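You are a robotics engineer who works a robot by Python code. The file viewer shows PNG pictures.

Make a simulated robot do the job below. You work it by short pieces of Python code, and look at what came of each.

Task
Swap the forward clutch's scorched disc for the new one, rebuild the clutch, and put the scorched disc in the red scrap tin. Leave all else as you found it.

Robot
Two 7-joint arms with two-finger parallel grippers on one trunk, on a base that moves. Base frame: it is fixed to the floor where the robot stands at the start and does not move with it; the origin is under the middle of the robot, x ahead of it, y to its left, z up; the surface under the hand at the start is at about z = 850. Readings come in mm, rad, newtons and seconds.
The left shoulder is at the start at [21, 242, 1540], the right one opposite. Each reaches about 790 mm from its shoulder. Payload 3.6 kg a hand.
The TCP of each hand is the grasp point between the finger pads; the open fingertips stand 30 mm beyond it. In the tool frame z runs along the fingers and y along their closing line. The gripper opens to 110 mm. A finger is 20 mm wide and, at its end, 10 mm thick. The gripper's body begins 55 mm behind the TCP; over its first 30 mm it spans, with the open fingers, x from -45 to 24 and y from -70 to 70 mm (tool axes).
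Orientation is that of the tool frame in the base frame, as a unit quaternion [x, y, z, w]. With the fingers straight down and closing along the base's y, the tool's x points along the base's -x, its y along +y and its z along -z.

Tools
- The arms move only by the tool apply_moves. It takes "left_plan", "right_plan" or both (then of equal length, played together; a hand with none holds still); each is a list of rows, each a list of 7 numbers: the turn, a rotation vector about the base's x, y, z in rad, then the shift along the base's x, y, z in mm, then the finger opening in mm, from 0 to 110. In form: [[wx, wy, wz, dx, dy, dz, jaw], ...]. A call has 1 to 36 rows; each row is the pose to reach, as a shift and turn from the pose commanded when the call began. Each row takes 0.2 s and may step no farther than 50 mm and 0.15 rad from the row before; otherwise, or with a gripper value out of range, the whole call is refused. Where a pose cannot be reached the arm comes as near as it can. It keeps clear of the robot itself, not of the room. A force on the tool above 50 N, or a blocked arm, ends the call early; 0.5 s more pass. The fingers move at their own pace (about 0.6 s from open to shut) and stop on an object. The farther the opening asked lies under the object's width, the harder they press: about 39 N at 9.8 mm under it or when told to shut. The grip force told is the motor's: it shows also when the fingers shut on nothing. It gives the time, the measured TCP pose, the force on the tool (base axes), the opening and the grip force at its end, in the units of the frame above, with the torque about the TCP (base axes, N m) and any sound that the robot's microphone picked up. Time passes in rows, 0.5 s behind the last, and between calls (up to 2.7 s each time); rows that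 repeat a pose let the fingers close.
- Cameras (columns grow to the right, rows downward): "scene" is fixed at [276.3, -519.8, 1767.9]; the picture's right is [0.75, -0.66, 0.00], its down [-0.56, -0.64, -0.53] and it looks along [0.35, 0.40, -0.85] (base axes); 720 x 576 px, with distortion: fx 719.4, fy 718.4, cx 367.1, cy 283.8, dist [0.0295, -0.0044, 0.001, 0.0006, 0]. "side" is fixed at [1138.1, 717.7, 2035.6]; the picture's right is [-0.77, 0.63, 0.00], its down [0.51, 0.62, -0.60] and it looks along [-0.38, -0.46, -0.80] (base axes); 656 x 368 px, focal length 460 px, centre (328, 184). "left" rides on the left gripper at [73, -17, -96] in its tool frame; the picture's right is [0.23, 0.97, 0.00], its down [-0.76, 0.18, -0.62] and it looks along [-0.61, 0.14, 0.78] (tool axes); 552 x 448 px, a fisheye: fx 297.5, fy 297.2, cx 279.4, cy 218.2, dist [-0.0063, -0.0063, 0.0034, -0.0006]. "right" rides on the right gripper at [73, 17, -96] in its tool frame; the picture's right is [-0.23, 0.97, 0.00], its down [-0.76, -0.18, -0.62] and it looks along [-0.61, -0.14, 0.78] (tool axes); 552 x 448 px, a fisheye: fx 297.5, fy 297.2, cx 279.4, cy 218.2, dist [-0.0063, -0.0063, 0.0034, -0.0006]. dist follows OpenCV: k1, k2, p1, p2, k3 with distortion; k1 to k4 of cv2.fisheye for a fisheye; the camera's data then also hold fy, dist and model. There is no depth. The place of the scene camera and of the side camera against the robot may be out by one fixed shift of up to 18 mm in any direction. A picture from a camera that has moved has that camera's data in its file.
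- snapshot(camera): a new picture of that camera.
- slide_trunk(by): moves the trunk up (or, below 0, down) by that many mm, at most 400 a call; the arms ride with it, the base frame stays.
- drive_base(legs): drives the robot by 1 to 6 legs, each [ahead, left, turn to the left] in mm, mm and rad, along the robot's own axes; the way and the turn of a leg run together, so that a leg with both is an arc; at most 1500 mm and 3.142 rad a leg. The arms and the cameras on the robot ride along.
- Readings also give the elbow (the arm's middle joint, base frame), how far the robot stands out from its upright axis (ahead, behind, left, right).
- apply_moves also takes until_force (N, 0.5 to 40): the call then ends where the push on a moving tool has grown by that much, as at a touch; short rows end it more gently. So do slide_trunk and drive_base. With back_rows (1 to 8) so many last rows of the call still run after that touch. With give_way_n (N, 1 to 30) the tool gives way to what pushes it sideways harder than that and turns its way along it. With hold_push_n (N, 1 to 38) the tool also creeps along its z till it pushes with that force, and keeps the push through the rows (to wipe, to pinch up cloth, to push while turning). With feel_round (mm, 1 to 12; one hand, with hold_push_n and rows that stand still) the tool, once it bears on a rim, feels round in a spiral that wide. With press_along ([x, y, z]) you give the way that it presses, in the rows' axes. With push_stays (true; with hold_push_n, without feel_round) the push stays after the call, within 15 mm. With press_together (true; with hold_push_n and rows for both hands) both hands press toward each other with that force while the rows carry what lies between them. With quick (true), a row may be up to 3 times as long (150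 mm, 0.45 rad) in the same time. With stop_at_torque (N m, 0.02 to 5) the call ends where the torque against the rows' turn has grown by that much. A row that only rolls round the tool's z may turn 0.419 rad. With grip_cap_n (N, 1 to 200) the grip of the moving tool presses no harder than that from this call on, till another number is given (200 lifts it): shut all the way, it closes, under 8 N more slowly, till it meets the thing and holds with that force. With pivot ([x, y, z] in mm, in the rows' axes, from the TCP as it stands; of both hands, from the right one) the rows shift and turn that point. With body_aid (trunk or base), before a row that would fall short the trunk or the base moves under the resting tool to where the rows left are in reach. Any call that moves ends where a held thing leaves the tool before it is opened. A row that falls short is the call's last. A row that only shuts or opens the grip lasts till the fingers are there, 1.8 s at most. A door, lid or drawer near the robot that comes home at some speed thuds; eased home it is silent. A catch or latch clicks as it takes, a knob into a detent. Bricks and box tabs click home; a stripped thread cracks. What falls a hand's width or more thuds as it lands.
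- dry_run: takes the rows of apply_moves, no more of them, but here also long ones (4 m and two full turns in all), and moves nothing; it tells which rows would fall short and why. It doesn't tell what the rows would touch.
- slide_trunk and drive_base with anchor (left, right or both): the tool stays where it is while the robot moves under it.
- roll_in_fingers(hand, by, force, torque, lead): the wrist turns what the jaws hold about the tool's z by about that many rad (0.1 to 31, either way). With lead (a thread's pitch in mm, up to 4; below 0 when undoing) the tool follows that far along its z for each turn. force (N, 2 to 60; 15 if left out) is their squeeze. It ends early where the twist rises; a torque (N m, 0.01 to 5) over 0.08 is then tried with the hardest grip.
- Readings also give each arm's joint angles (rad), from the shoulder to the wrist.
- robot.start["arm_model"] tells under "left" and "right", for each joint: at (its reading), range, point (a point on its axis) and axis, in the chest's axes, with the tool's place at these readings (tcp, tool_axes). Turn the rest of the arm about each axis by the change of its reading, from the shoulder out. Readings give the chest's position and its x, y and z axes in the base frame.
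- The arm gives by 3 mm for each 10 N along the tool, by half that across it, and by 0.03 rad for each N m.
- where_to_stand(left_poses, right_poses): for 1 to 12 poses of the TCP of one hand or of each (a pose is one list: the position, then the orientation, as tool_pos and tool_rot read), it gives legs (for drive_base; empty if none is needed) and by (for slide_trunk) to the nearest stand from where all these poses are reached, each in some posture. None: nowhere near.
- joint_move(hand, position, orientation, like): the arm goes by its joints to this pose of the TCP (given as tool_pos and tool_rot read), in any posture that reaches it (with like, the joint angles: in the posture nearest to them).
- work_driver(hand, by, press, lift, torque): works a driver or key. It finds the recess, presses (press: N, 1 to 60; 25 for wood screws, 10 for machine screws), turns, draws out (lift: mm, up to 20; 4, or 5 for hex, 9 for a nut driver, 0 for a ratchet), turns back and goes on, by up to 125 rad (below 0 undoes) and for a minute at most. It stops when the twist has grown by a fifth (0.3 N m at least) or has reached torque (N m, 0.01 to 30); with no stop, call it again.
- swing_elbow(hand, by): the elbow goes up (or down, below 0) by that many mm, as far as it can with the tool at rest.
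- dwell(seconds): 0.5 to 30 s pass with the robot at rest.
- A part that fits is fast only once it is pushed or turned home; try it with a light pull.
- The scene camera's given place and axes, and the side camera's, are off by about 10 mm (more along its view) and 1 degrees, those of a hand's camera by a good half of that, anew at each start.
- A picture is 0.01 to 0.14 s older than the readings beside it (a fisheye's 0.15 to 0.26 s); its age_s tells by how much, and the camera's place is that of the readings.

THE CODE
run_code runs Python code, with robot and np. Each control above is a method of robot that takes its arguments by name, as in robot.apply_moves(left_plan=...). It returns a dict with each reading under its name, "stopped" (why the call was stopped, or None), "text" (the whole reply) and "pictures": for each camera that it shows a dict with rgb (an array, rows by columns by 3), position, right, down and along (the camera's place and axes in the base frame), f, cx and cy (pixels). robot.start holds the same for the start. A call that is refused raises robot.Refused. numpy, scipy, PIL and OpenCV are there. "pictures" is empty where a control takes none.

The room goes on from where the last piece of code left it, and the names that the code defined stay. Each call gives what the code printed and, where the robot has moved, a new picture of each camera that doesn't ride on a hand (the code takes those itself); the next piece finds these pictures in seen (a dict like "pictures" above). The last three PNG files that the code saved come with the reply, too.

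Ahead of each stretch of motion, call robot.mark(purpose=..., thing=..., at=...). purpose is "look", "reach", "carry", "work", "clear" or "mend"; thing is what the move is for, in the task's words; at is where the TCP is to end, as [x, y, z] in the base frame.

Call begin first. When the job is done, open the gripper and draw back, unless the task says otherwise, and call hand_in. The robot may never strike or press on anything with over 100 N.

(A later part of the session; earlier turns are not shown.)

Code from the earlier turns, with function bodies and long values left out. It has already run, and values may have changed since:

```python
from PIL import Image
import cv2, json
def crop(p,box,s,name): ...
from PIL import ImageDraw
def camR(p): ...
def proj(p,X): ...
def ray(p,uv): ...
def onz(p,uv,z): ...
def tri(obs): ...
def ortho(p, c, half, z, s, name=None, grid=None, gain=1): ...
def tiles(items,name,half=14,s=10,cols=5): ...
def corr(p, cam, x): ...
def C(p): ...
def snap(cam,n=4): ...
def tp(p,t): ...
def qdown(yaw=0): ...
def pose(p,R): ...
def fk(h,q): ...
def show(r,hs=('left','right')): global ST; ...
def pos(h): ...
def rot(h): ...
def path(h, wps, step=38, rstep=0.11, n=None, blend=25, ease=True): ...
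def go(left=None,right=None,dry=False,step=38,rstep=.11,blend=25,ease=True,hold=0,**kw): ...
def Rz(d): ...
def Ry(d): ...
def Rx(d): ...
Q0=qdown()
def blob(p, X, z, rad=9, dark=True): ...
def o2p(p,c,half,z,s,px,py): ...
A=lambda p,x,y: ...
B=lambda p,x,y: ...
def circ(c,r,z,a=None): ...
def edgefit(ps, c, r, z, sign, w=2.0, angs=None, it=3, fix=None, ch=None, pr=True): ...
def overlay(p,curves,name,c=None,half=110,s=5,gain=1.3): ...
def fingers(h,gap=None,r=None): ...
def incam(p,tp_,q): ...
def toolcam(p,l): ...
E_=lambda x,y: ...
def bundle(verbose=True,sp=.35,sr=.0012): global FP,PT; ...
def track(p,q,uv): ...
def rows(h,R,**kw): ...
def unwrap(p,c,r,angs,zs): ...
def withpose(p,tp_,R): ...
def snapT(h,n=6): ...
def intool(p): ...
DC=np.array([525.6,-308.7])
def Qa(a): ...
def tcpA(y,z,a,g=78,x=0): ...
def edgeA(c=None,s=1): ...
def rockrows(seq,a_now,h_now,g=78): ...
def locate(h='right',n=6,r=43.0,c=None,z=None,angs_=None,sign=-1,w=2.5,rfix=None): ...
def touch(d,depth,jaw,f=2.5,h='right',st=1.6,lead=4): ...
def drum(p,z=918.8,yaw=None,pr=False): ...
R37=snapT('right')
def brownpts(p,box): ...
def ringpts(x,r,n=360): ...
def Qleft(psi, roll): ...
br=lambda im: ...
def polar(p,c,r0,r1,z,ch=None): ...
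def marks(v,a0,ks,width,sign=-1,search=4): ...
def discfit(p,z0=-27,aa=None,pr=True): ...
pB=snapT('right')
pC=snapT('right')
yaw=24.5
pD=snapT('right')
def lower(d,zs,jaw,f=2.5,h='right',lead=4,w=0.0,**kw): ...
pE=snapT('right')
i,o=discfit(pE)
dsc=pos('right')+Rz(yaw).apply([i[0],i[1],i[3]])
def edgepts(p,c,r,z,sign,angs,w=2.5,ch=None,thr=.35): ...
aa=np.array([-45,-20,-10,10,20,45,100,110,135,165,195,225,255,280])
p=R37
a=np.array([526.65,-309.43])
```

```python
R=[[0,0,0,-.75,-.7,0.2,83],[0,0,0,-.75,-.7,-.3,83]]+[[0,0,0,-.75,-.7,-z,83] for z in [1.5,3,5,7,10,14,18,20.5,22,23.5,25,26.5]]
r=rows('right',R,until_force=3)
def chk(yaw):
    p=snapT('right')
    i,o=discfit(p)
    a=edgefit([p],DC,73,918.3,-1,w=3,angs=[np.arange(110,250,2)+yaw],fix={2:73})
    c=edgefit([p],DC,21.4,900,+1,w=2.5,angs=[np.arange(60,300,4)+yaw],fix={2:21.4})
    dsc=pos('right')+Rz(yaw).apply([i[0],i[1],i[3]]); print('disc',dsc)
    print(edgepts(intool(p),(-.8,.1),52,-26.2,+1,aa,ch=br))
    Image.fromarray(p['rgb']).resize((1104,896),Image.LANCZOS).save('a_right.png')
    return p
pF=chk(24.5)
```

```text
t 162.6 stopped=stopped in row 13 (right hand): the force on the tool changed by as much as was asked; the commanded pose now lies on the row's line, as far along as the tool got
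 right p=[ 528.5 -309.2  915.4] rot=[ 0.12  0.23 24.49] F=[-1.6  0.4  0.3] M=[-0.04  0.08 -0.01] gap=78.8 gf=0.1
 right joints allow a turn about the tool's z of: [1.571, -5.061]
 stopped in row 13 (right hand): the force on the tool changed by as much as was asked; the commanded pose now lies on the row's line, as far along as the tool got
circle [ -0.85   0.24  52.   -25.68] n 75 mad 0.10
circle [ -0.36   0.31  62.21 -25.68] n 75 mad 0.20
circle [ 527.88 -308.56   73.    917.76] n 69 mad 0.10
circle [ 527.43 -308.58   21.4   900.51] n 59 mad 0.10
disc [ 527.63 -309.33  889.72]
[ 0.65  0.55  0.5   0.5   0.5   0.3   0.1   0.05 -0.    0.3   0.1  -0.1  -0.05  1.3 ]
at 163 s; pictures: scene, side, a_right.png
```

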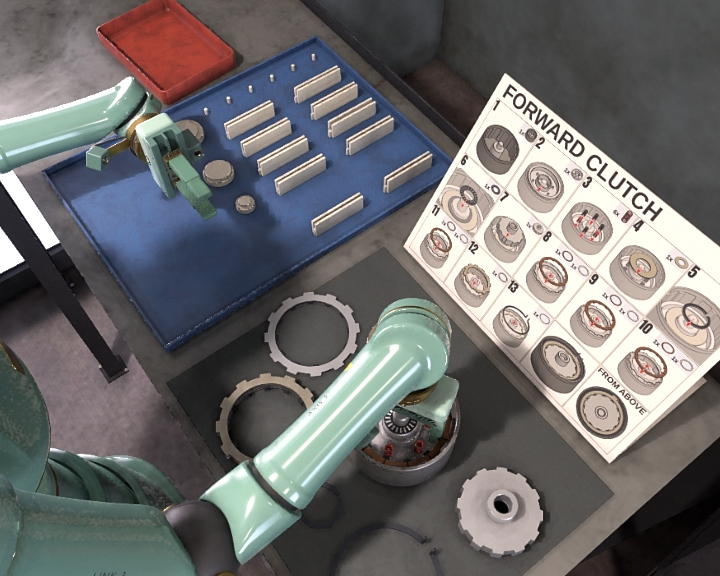

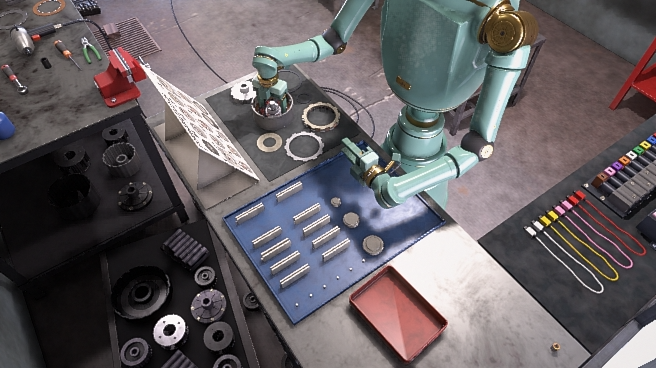

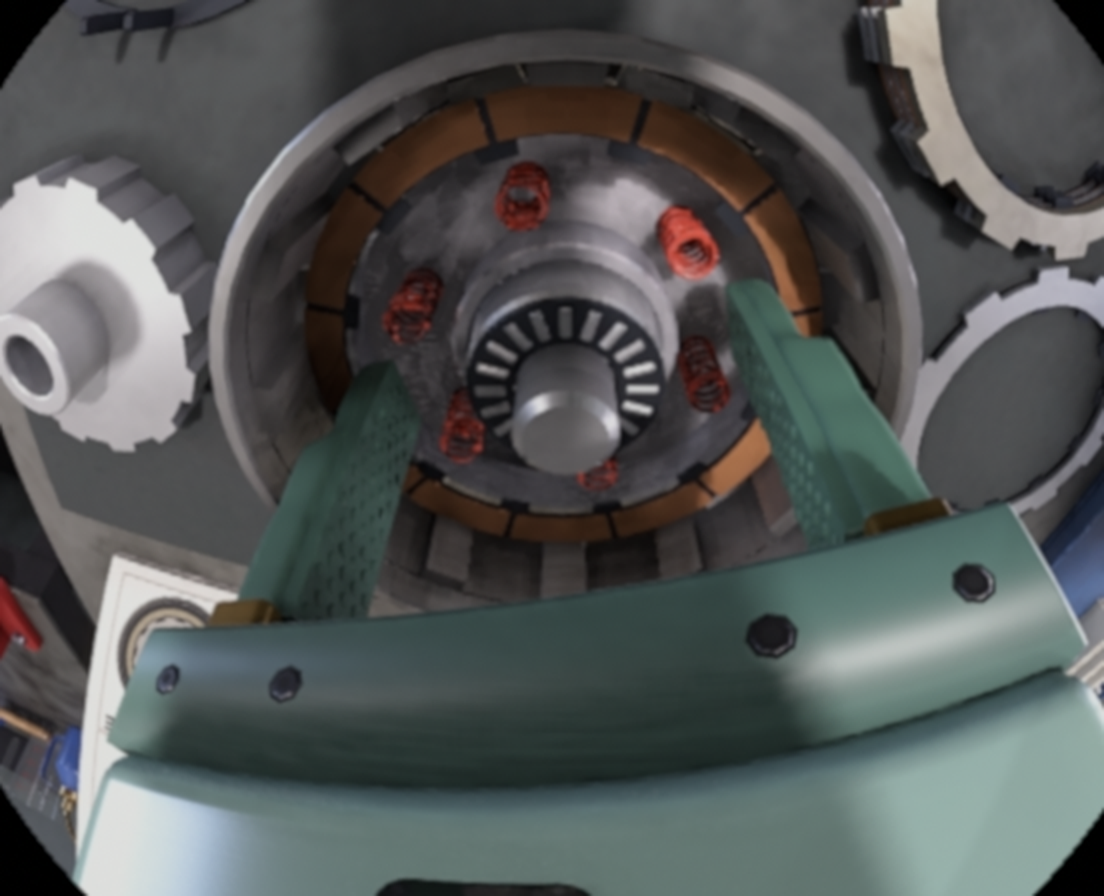

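```python
robot.mark(purpose='clear',thing='new disc',at=[527,-309,962])
p0=pos('right')
R=[[0,0,0,0,0,0,71],[0,0,0,0,0,0,71],[0,0,0,-.3,0,6,71],[0,0,0,-.5,0,25,71],[0,0,0,-.5,0,45,71]]
r=rows('right',R)
pG=snapT('right')
yaw=24.5
a=edgefit([pG],DC,73,918.3,-1,w=3,angs=[np.arange(110,250,2)+yaw],fix={2:73})
c=edgefit([pG],DC,21.4,900,+1,w=2.5,angs=[np.arange(60,300,4)+yaw],fix={2:21.4})
i=edgefit([pG],DC,52,889,+1,w=2.5,ch=br,angs=[np.arange(0,360,3)],fix={2:52})
v=polar(pG,i[:2],54,59,i[3],ch=br); print(marks(v,25,range(12),2.0))
crop(pG,(120,0,450,280),3.5,'a_right.png')
```

```text
t 164.2 stopped=None
 right p=[ 524.9 -308.6  959.4] rot=[ 0.12  0.23 24.49] F=[-0.6 -0.1 -0.2] M=[ 0.05 -0.02 -0.02] gap=70.5 gf=0.0
 right joints allow a turn about the tool's z of: [1.745, -5.061]
circle [ 526.29 -307.96   73.    916.59] n 70 mad 0.26
circle [ 525.67 -307.8    21.4   900.14] n 60 mad 0.10
circle [ 525.75 -308.54   52.    887.63] n 115 mad 0.11
[np.float64(25.0), np.float64(25.0), np.float64(21.0), np.float64(24.85), np.float64(25.0), np.float64(25.15), np.float64(25.35), np.float64(25.4), np.float64(25.2), np.float64(25.25), np.float64(25.15), np.float64(25.1)]
at 164 s; pictures: scene, side, a_right.png
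```

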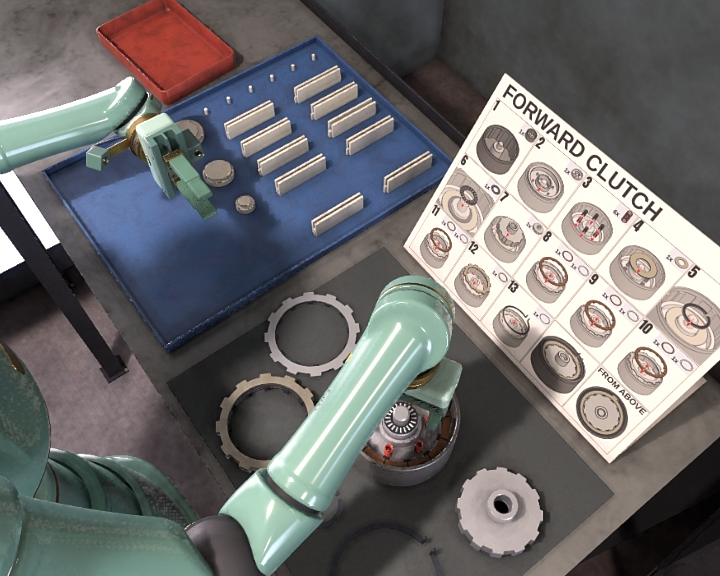

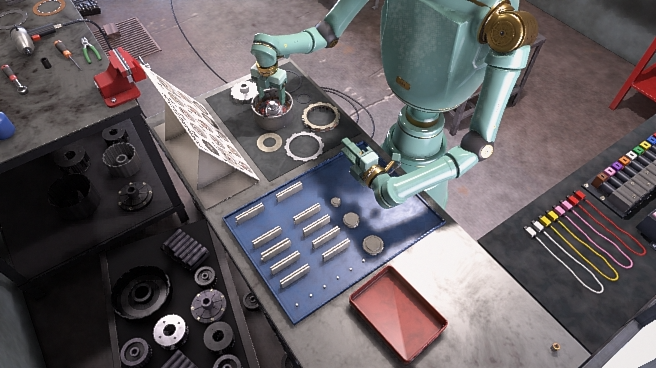

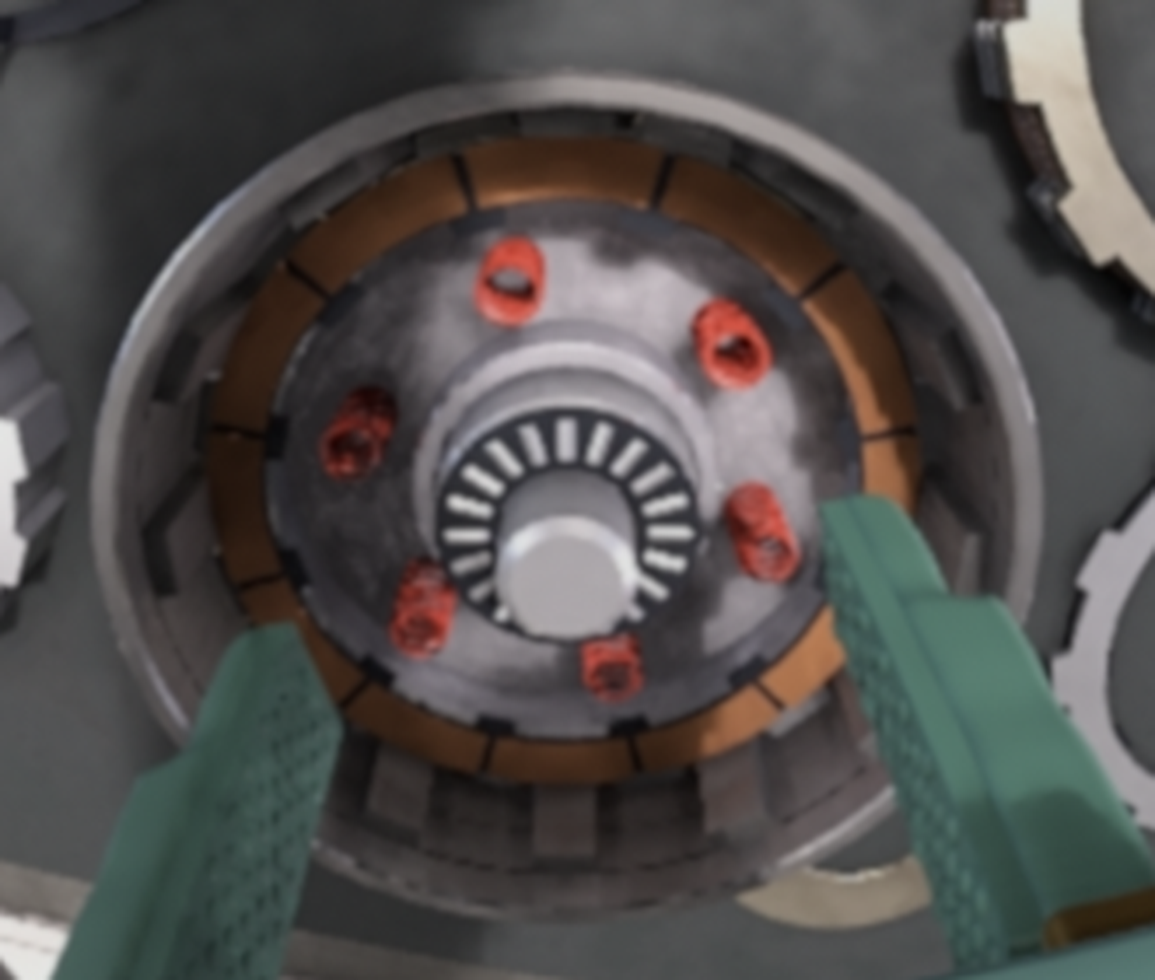

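```python
robot.mark(purpose='reach',thing='steel plate',at=[533,-124,885])
Qs=Rz(25.3)*Q0
r=go(right=[((528,-260,964),None,None),((532,-178,958),Qs,78),((533,-124,915),Qs,80),((533,-124,894),Qs,80)],hold=2)
pH=snapT('right')
yaw=25.3
s=edgefit([pH],(533,-124),52,857,+1,w=3,angs=[np.r_[np.arange(110,250,2),np.arange(-40,40,2)]+25],fix={2:52})
print(s-pos('right'))
ortho(C(pH),s[:2],75,s[3],7,'a_ov.png',grid=20,gain=1.8)
Image.fromarray(pH['rgb']).resize((1104,896),Image.LANCZOS).save('a_right.png')
```

```text
t 166.9 stopped=None
 right p=[ 534.8 -125.2  894.9] rot=[ 0.    0.   25.54] F=[-0.4 -0.3  0.7] M=[0. 0. 0.] gap=80.0 gf=0.1
 left_mean force: [0.02, -0.26, 0.09]
 right_mean force: [0.37, 0.29, -0.35]
 right joints allow a turn about the tool's z of: [0.349, -5.585]
circle [ 533.83 -124.14   52.    858.53] n 110 mad 0.10
Traceback (most recent call last):
  File "code90", line 7, in <module>
    print(s-pos('right'))
          ~^~~~~~~~~~~~~
ValueError: operands could not be broadcast together with shapes (4,) (3,)
at 167 s; pictures: scene, side
```

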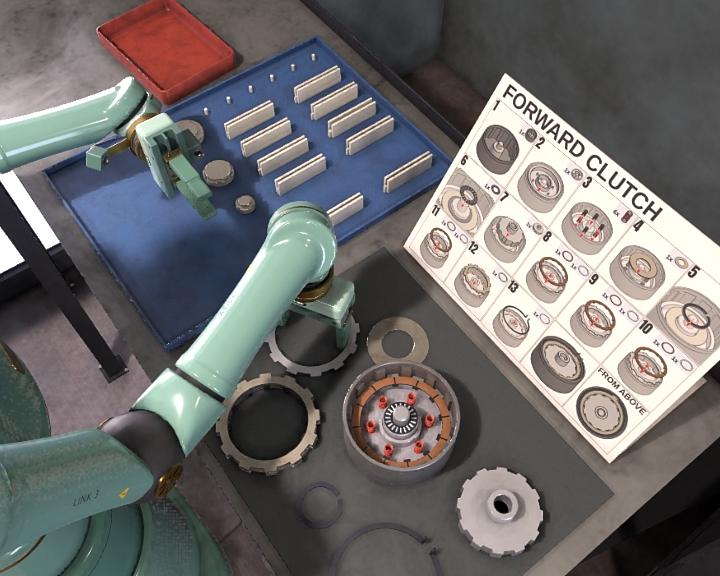

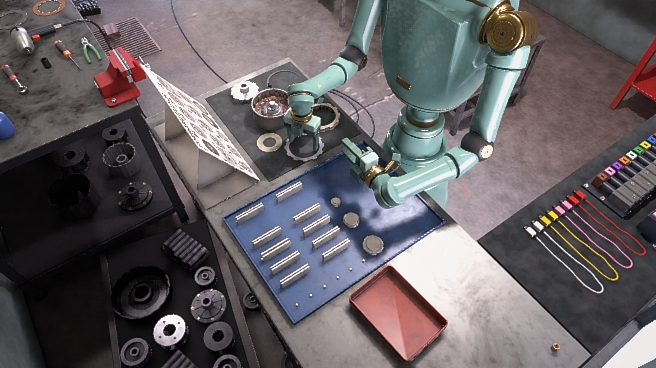

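```python
q=intool(pH)
aS=[np.r_[np.arange(110,250,2),np.arange(-40,40,2)]]
s=edgefit([q],(-.5,1),52,-36.5,+1,w=3,angs=aS,fix={2:52})
ortho(C(q),s[:2],75,s[3],7,'a_ov.png',grid=20,gain=1.8)
overlay(q,[circ(s,52,s[3]),circ(s,49.2,s[3]-2.3)],'a_ov2.png',c=(284,140),half=135,s=4,gain=2)
```

```text
circle [ -0.41   1.38  52.   -36.42] n 110 mad 0.10
at 167 s; pictures: a_ov.png, a_ov2.png
```

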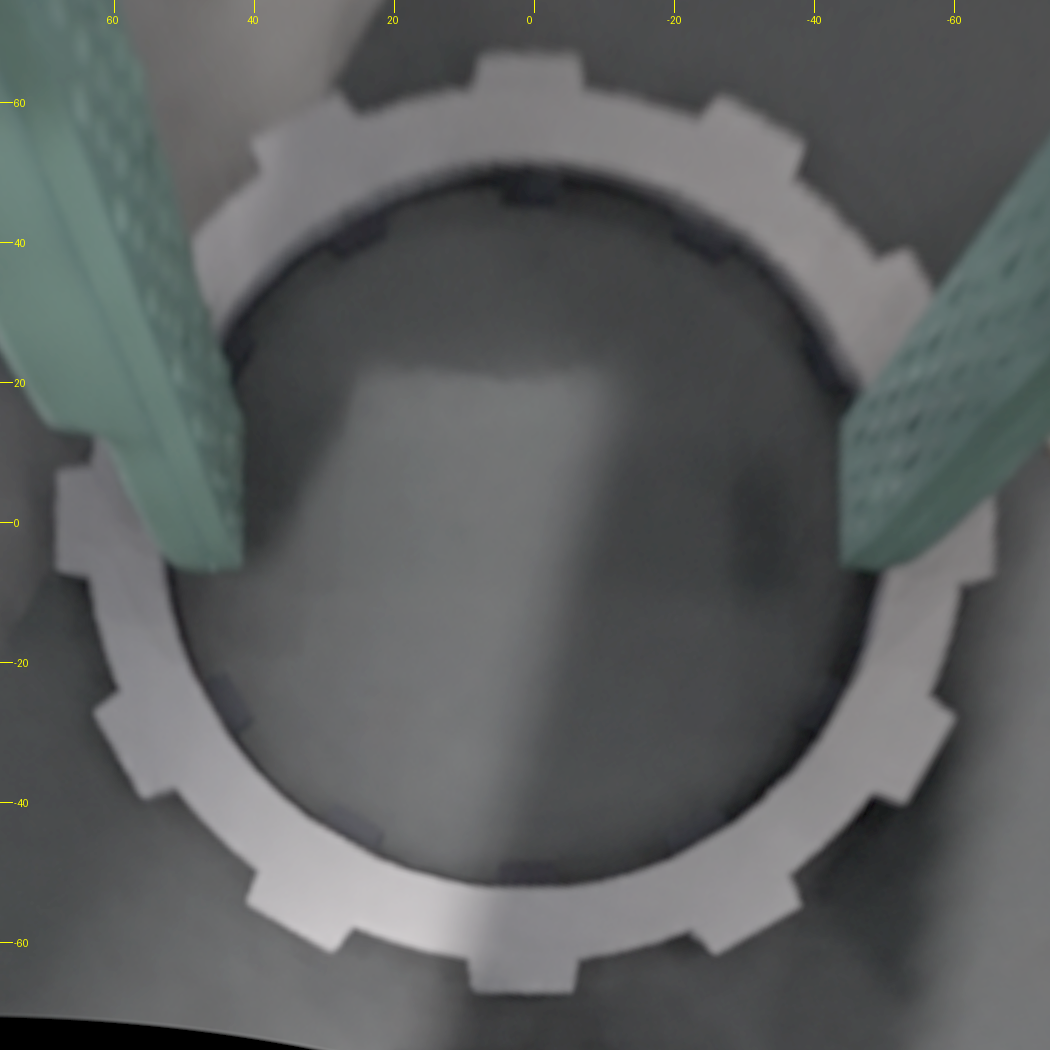

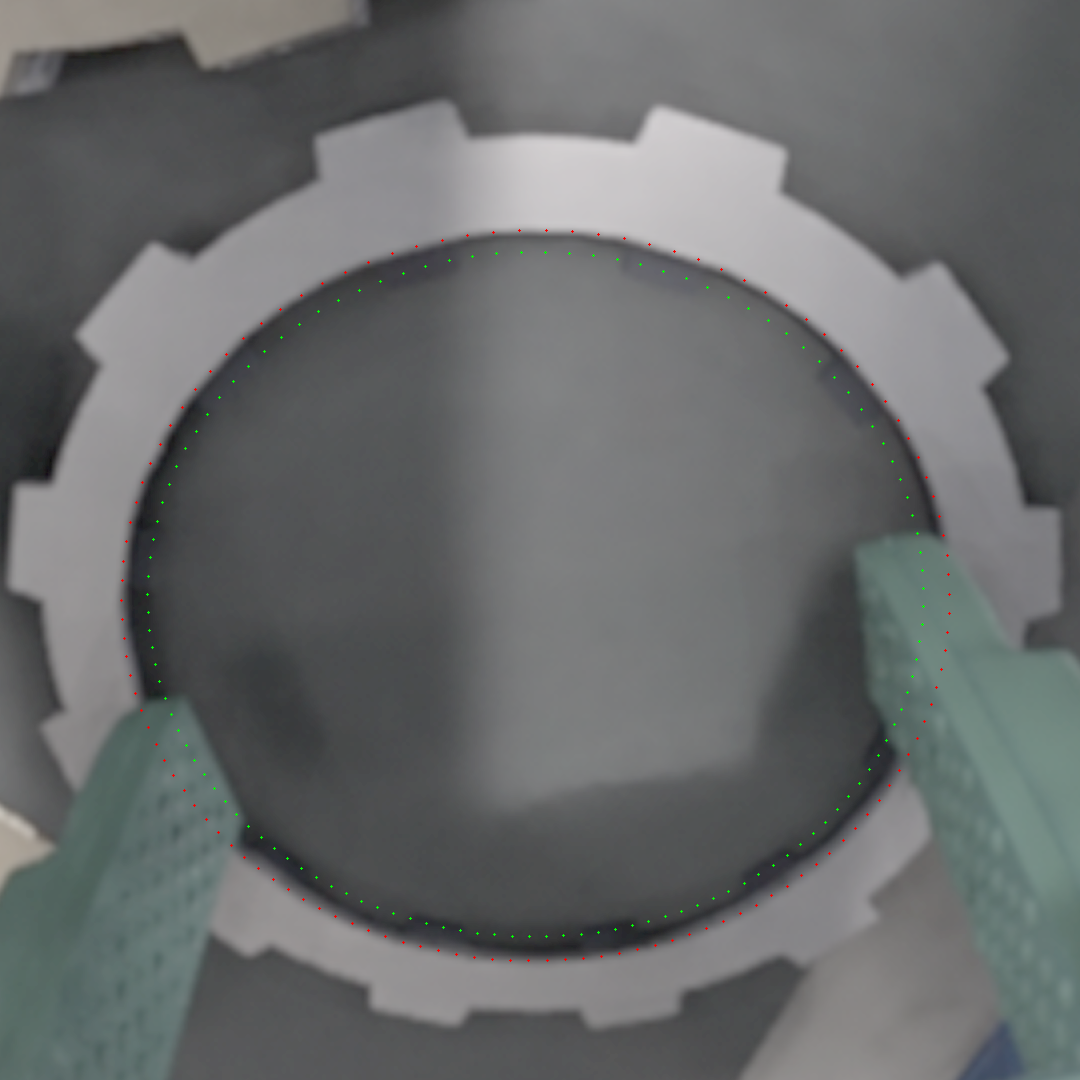

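```python
r=lower((-0.63,1.09),[1.5,3,4.5,6,7.5,9,10.5,12],80,f=2.5,lead=3)
pI=snapT('right'); q=intool(pI)
s=edgefit([q],(-.3,0),52,-27,+1,w=3,angs=aS,fix={2:52})
overlay(q,[circ(s,52,s[3]),circ(s,49.2,s[3]-2.3)],'a_ov2.png',c=(284,160),half=145,s=4,gain=2)
```

```text
t 169.1 stopped=stopped in row 8 (right hand): the force on the tool changed by as much as was asked; the commanded pose now lies on the row's line, as far along as the tool got
 right p=[ 534.4 -124.7  886. ] rot=[ 0.    0.   25.54] F=[ 0.3 -0.5  2.5] M=[0.02 0.02 0.  ] gap=80.0 gf=0.1
 right joints allow a turn about the tool's z of: [0.175, -5.585]
 stopped in row 8 (right hand): the force on the tool changed by as much as was asked; the commanded pose now lies on the row's line, as far along as the tool got
circle [ -0.94   1.84  52.   -27.43] n 110 mad 0.11
at 169 s; pictures: scene, side, a_ov2.png
```

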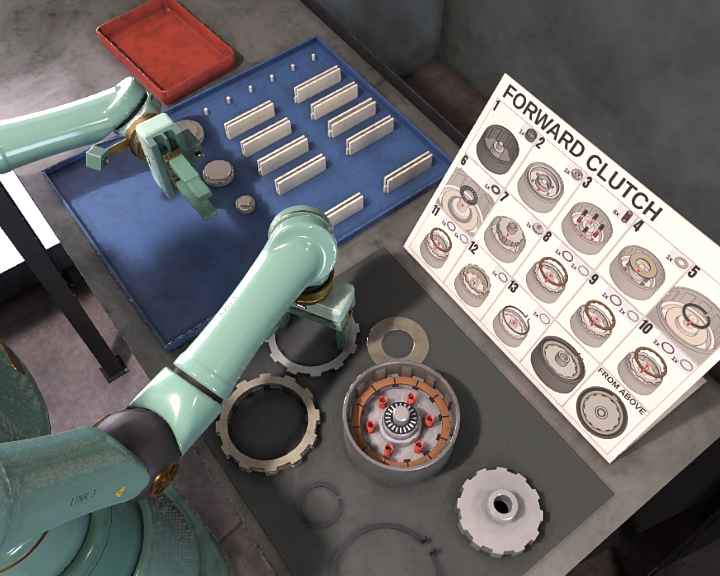

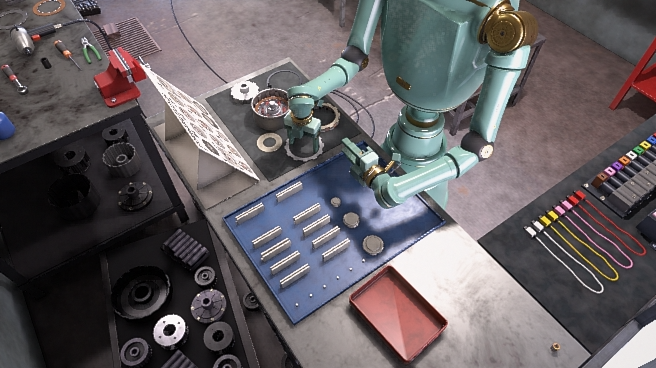

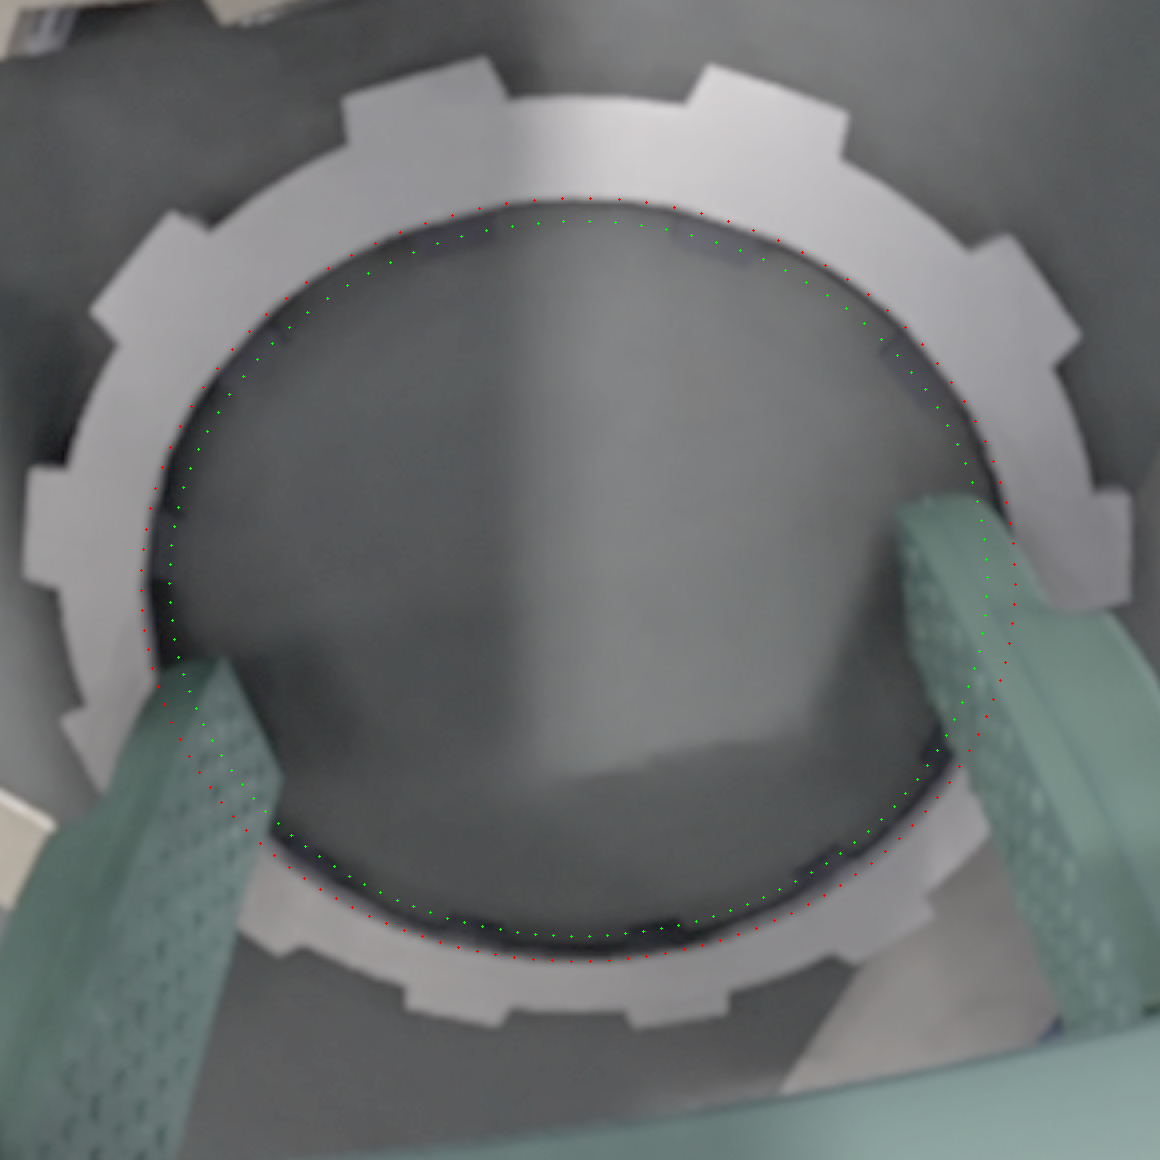

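```python
r=rows('right',[[0,0,0,-1.0,1.1,0.4,80],[0,0,0,-1.0,1.1,0.4,89]])
pJ=snapT('right'); q=intool(pJ)
s=edgefit([q],(-.3,0),52,-27,+1,w=3,angs=aS,fix={2:52})
overlay(q,[circ(s,52,s[3]),circ(s,49.2,s[3]-2.3)],'a_ov2.png',c=(284,160),half=145,s=4,gain=2)
```

```text
t 169.8 stopped=None
 right p=[ 534.1 -122.4  886.5] rot=[ 0.    0.   25.54] F=[-0.2 -0.1  0.1] M=[ 0.01 -0.01 -0.02] gap=85.6 gf=0.1
 right joints allow a turn about the tool's z of: [0.175, -5.585]
circle [ -0.77   0.13  52.   -28.05] n 110 mad 0.10
at 170 s; pictures: scene, side, a_ov2.png
```

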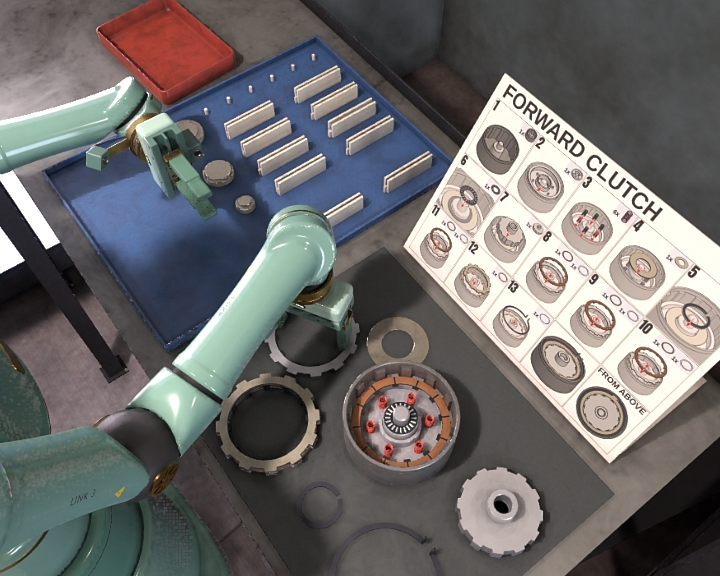

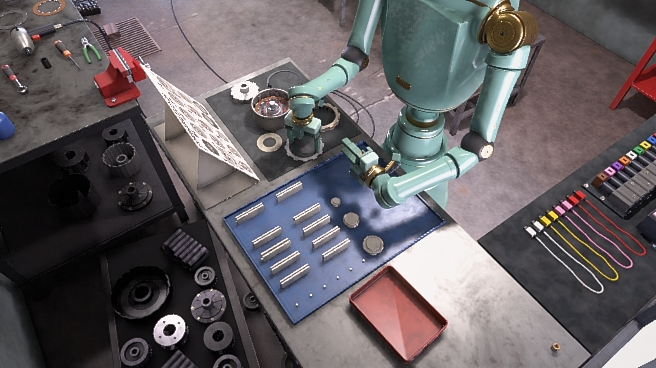

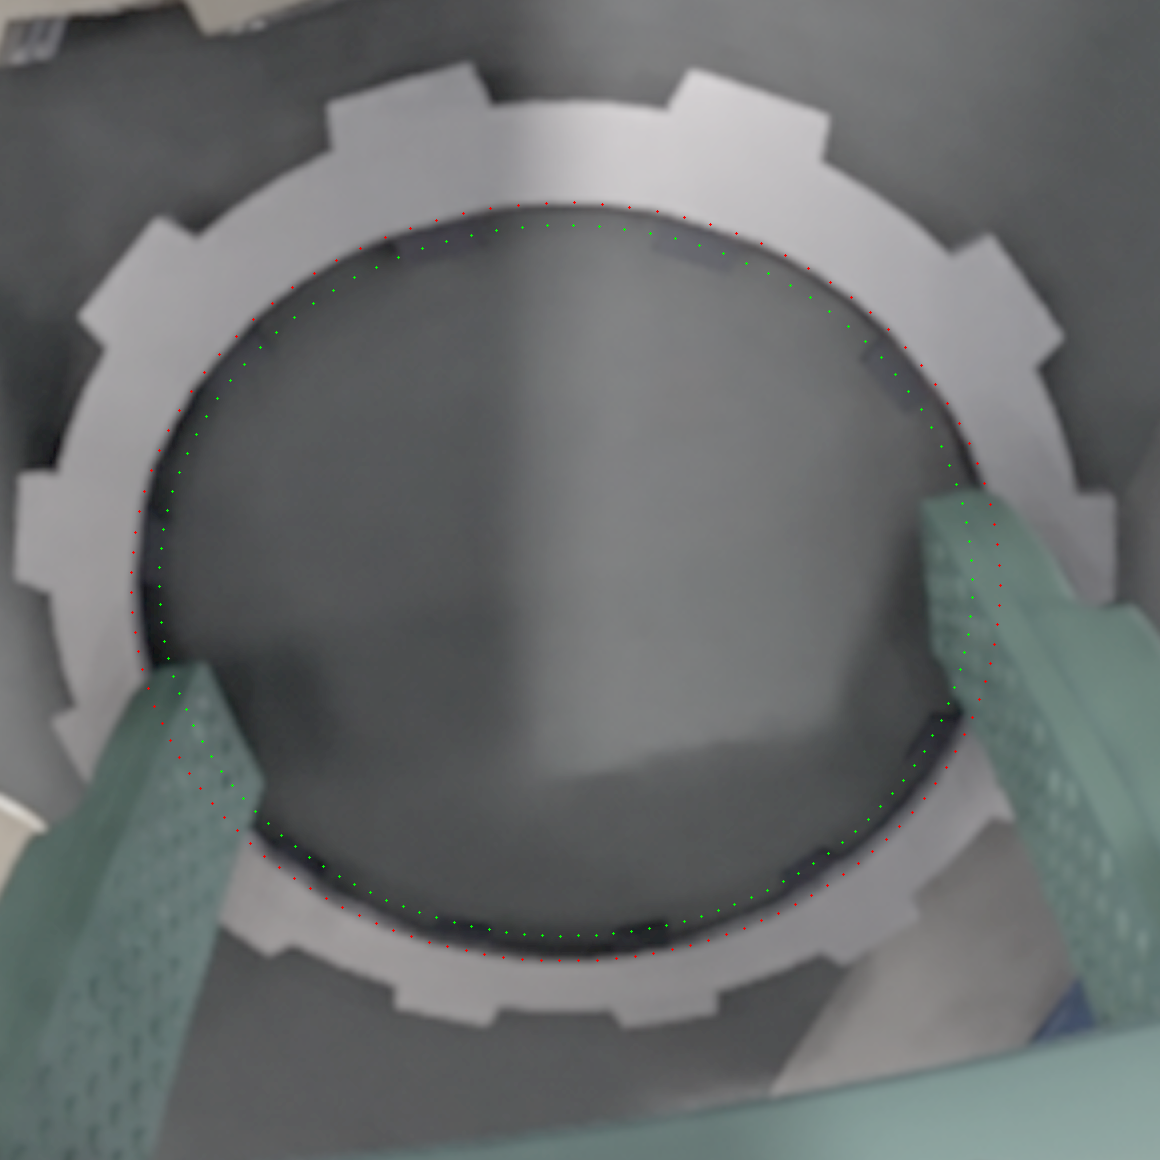

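```python
robot.mark(purpose='carry',thing='steel plate',at=[526.3,-309,918])
r=rows('right',[[0,0,0,0,0,z,89] for z in (1.5,5,11,16,16)])
pK=snapT('right'); q=intool(pK)
s=edgefit([q],(-.3,0),52,-27,+1,w=3,angs=aS,fix={2:52})
print(edgepts(intool(pJ),(-.77,.13),52,-28.05,+1,aa)); print(edgepts(q,(-.77,.13),52,-28.05,+1,aa))
overlay(q,[circ(s,52,s[3])],'a_ov2.png',c=(284,160),half=145,s=4,gain=2)
```

```text
t 170.9 stopped=None
 right p=[ 533.3 -121.8  901.1] rot=[ 0.    0.12 25.41] F=[-0.3 -0.4 -1. ] M=[0.01 0.02 0.01] gap=85.6 gf=0.2
 right joints allow a turn about the tool's z of: [0.349, -5.585]
circle [ -0.75   0.09  52.   -28.01] n 110 mad 0.11
[ 0.15 -0.   -0.05  0.2   0.05 -1.65  0.9  -0.2  -0.05 -0.    0.15  0.05  0.15   nan]
[-1.85  0.1   0.45  0.25  0.05 -1.8   1.05 -0.15 -0.   -0.05  0.15 -0.    0.1   2.  ]
at 171 s; pictures: scene, side, a_ov2.png
```

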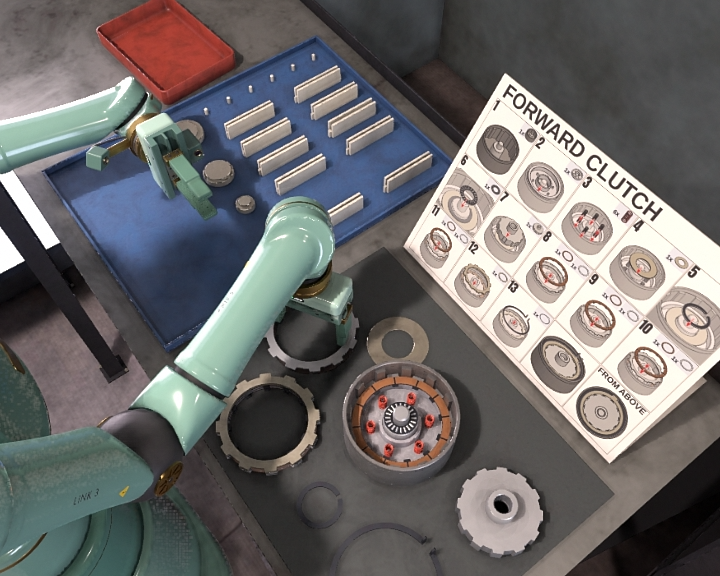

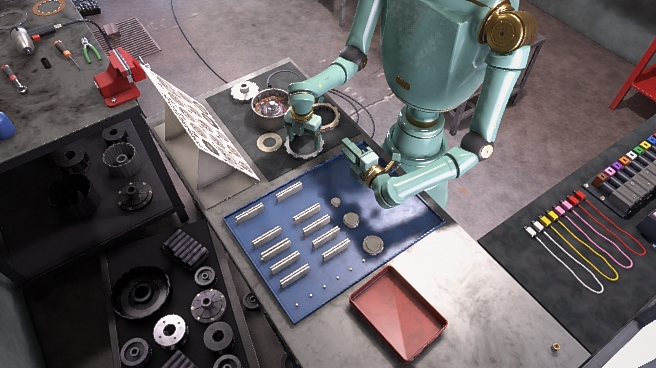

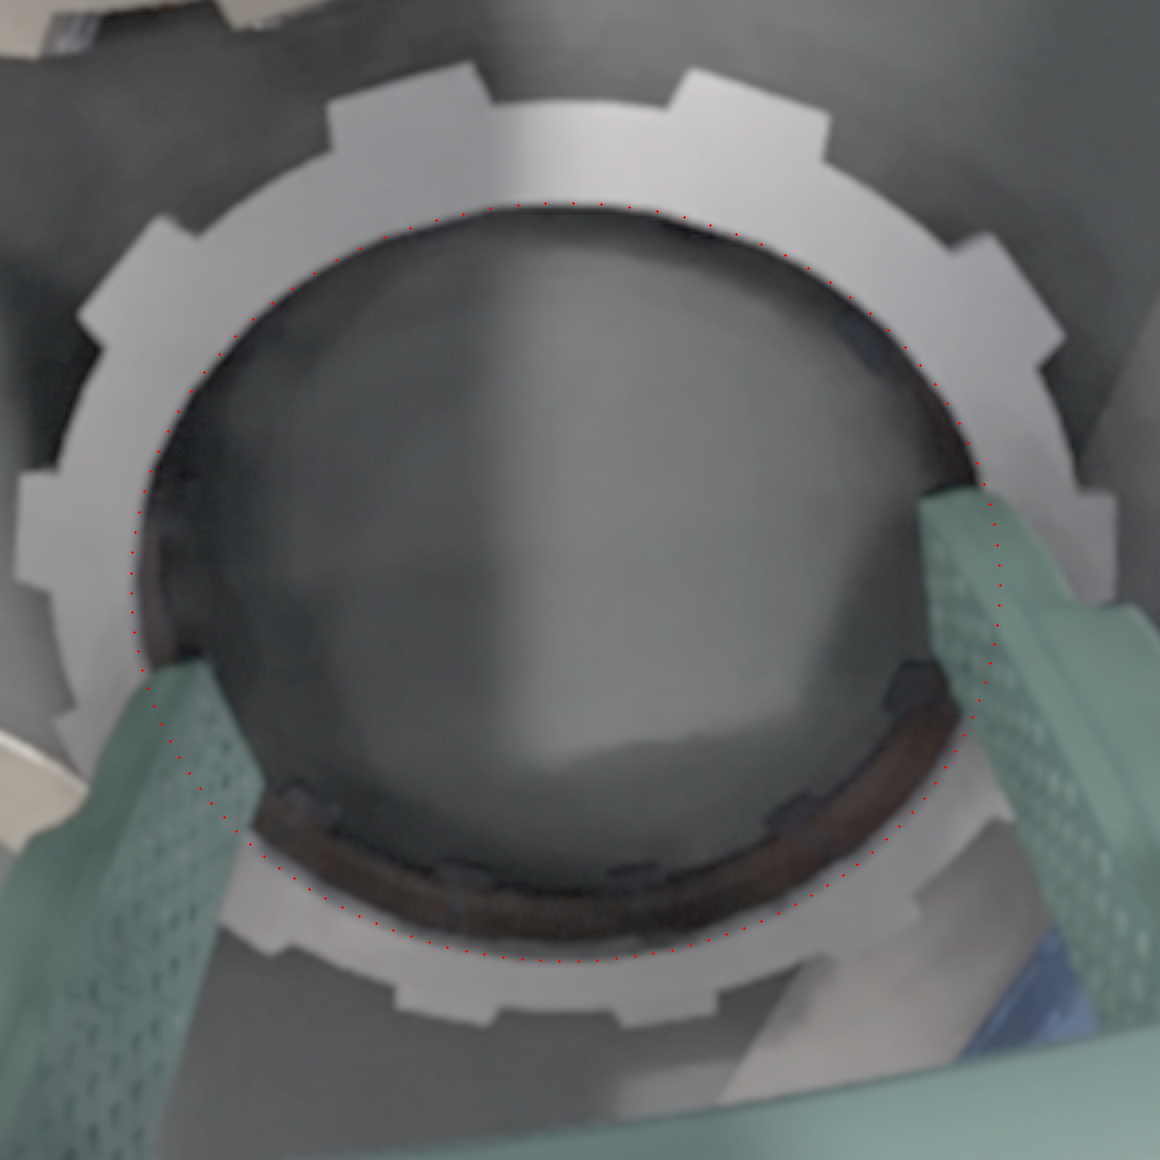

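```python
v=polar(q,s[:2],63.5,65.5,s[3])
print('lugs',marks(v,0,[11,0,1,4,5,6,7,8],13.8,sign=+1))
# drum slots in pG
angs=np.arange(-40,90,.1); 
cG=np.array([525.9,-307.85])
im=unwrap(pG,cG,63,angs,np.arange(921,884,-.1))
im=(255*(np.clip(im,0,255)/255.)**(1/1.8)).astype(np.uint8)
I=Image.fromarray(im); d=ImageDraw.Draw(I)
for a_ in range(-35,90,5):
    x=(a_+40)*10; d.line([(x,0),(x,10 if (a_+5)%30 else 40)],fill='yellow'); d.text((x+2,12),str(a_),fill='yellow')
for z in range(885,921,5): d.text((0,(921-z)*10-5),'- %d'%z,fill='yellow')
I.save('a_ov.png')
```

```text
lugs [np.float64(-0.45), np.float64(-0.45), np.float64(-0.35), np.float64(-0.15), np.float64(-0.25), np.float64(-0.3), np.float64(-0.25), np.float64(-0.4)]
at 171 s; pictures: a_ov.png
```

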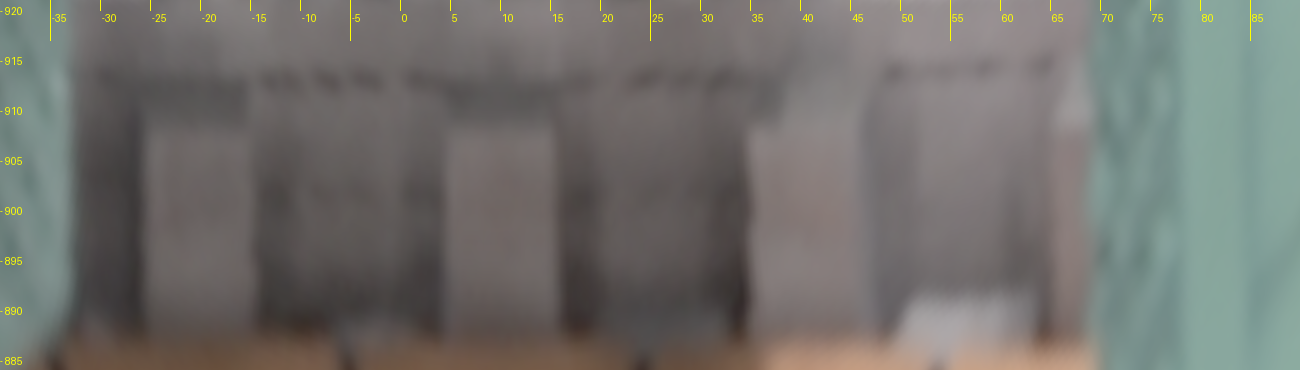

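```python
Qs=Rz(25.3)*Q0
r=go(right=[((533,-124,945),Qs,None),((531,-165,968),None,None),((526.6,-308.4,970),None,None),((526.6,-308.4,954),None,None)],step=32,blend=14,hold=2)
def chkS(z0=-28,yaw=25.3,name='a_ov.png'):
    p=snapT('right'); q=intool(p)
    s=edgefit([q],(-.7,0.1),52,z0,+1,w=2,angs=aS,fix={2:52})
    a=edgefit([p],DC,73,918.3,-1,w=3,angs=[np.arange(110,250,2)+yaw],fix={2:73})
    c=edgefit([p],DC,21.4,900,+1,w=2.5,angs=[np.arange(60,300,4)+yaw],fix={2:21.4})
    print('held',pos('right')+Rz(yaw).apply([-.7,.12,z0]))
    Image.fromarray(p['rgb']).crop((90,0,480,310)).resize((1170,930),Image.LANCZOS).save(name)
    return p
pM=chkS()
```

```text
t 173.8 stopped=None
 right p=[ 526.7 -309.4  955. ] rot=[-0.12 -0.23 25.43] F=[ 0.1 -0.1 -0.6] M=[-0.01  0.   -0.02] gap=85.6 gf=0.0
 left_mean force: [0.55, 0.11, 0.05]
 right_mean force: [-0.06, -0.13, -1.07]
 right joints allow a turn about the tool's z of: [1.745, -5.061]
circle [ -0.76  -0.1   52.   -30.51] n 108 mad 0.18
circle [ 527.47 -308.91   73.    916.48] n 69 mad 0.20
circle [ 527.22 -308.74   21.4   899.41] n 60 mad 0.10
held [ 526.02 -309.59  927.  ]
at 174 s; pictures: scene, side, a_ov.png
```

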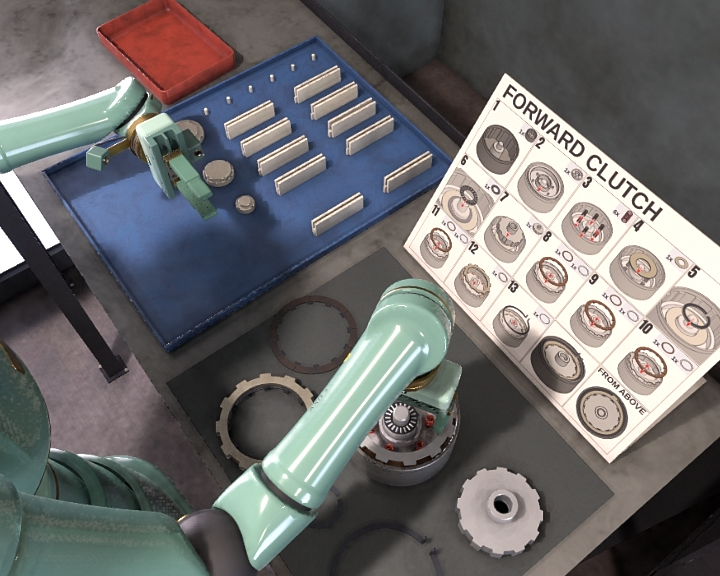

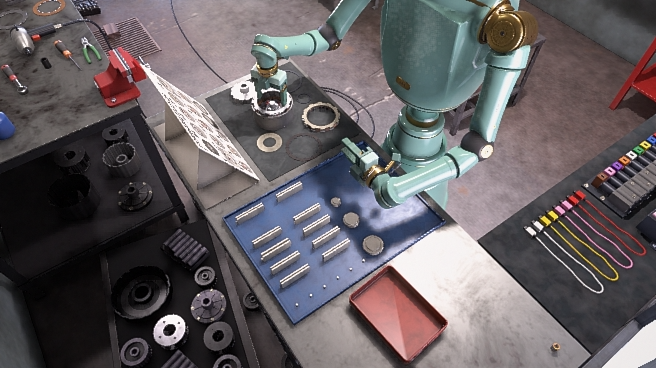

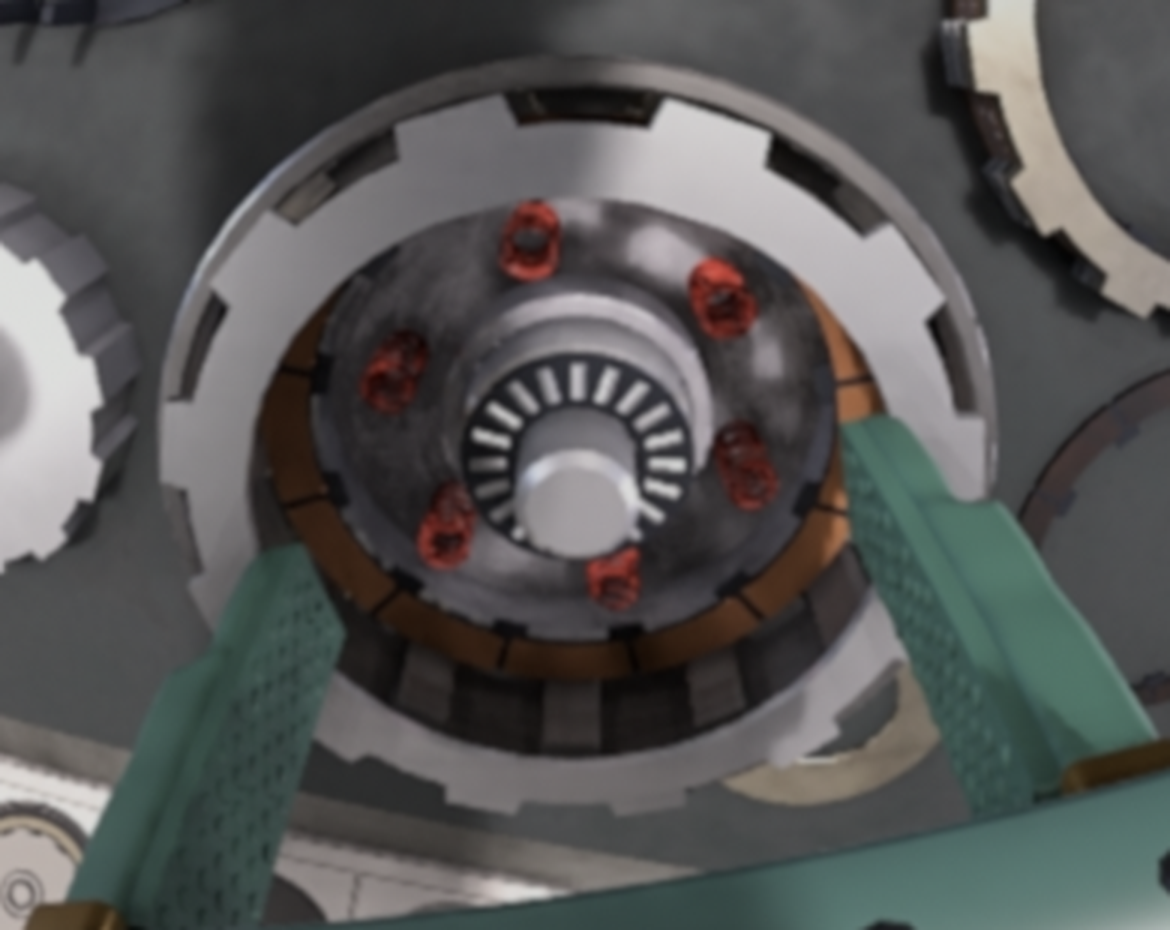

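```python
a2=np.array([135,165,195,225,255]); a3=np.array([-30,0,30,120,150,180,210,240])
for p in (pK,pM):
    q=intool(p)
    print(edgepts(q,(-.75,.1),62.3,-28,-1,a2), edgepts(q,(-.75,.1),66.8,-28,-1,a3), edgepts(q,(-.75,.1),52,-28,+1,np.array([-30,-10,10,30,120,150,180,210,240])))
A=np.hstack([pK['rgb'][200:290,200:370],pM['rgb'][200:290,200:370]]); B=np.hstack([pK['rgb'][20:90,200:370],pM['rgb'][20:90,200:370]])
Image.fromarray(np.vstack([B,A])).resize((1360,640),Image.LANCZOS).save('a_ov.png')
```

```text
[0.1  0.15 0.15 0.35 0.15] [-0.05  0.1    nan  0.05 -0.    0.1   0.1   0.05] [-0.05  0.35  0.2  -1.9  -0.25 -0.25 -0.1  -0.15 -0.4 ]
[0.25 0.3  0.1  0.15 0.05] [-0.05 -0.    0.15 -0.15 -0.   -0.05 -0.    0.35] [-1.9  -1.9  -1.9  -1.95 -0.05 -0.05 -0.   -0.05 -0.15]
at 174 s; pictures: a_ov.png
```

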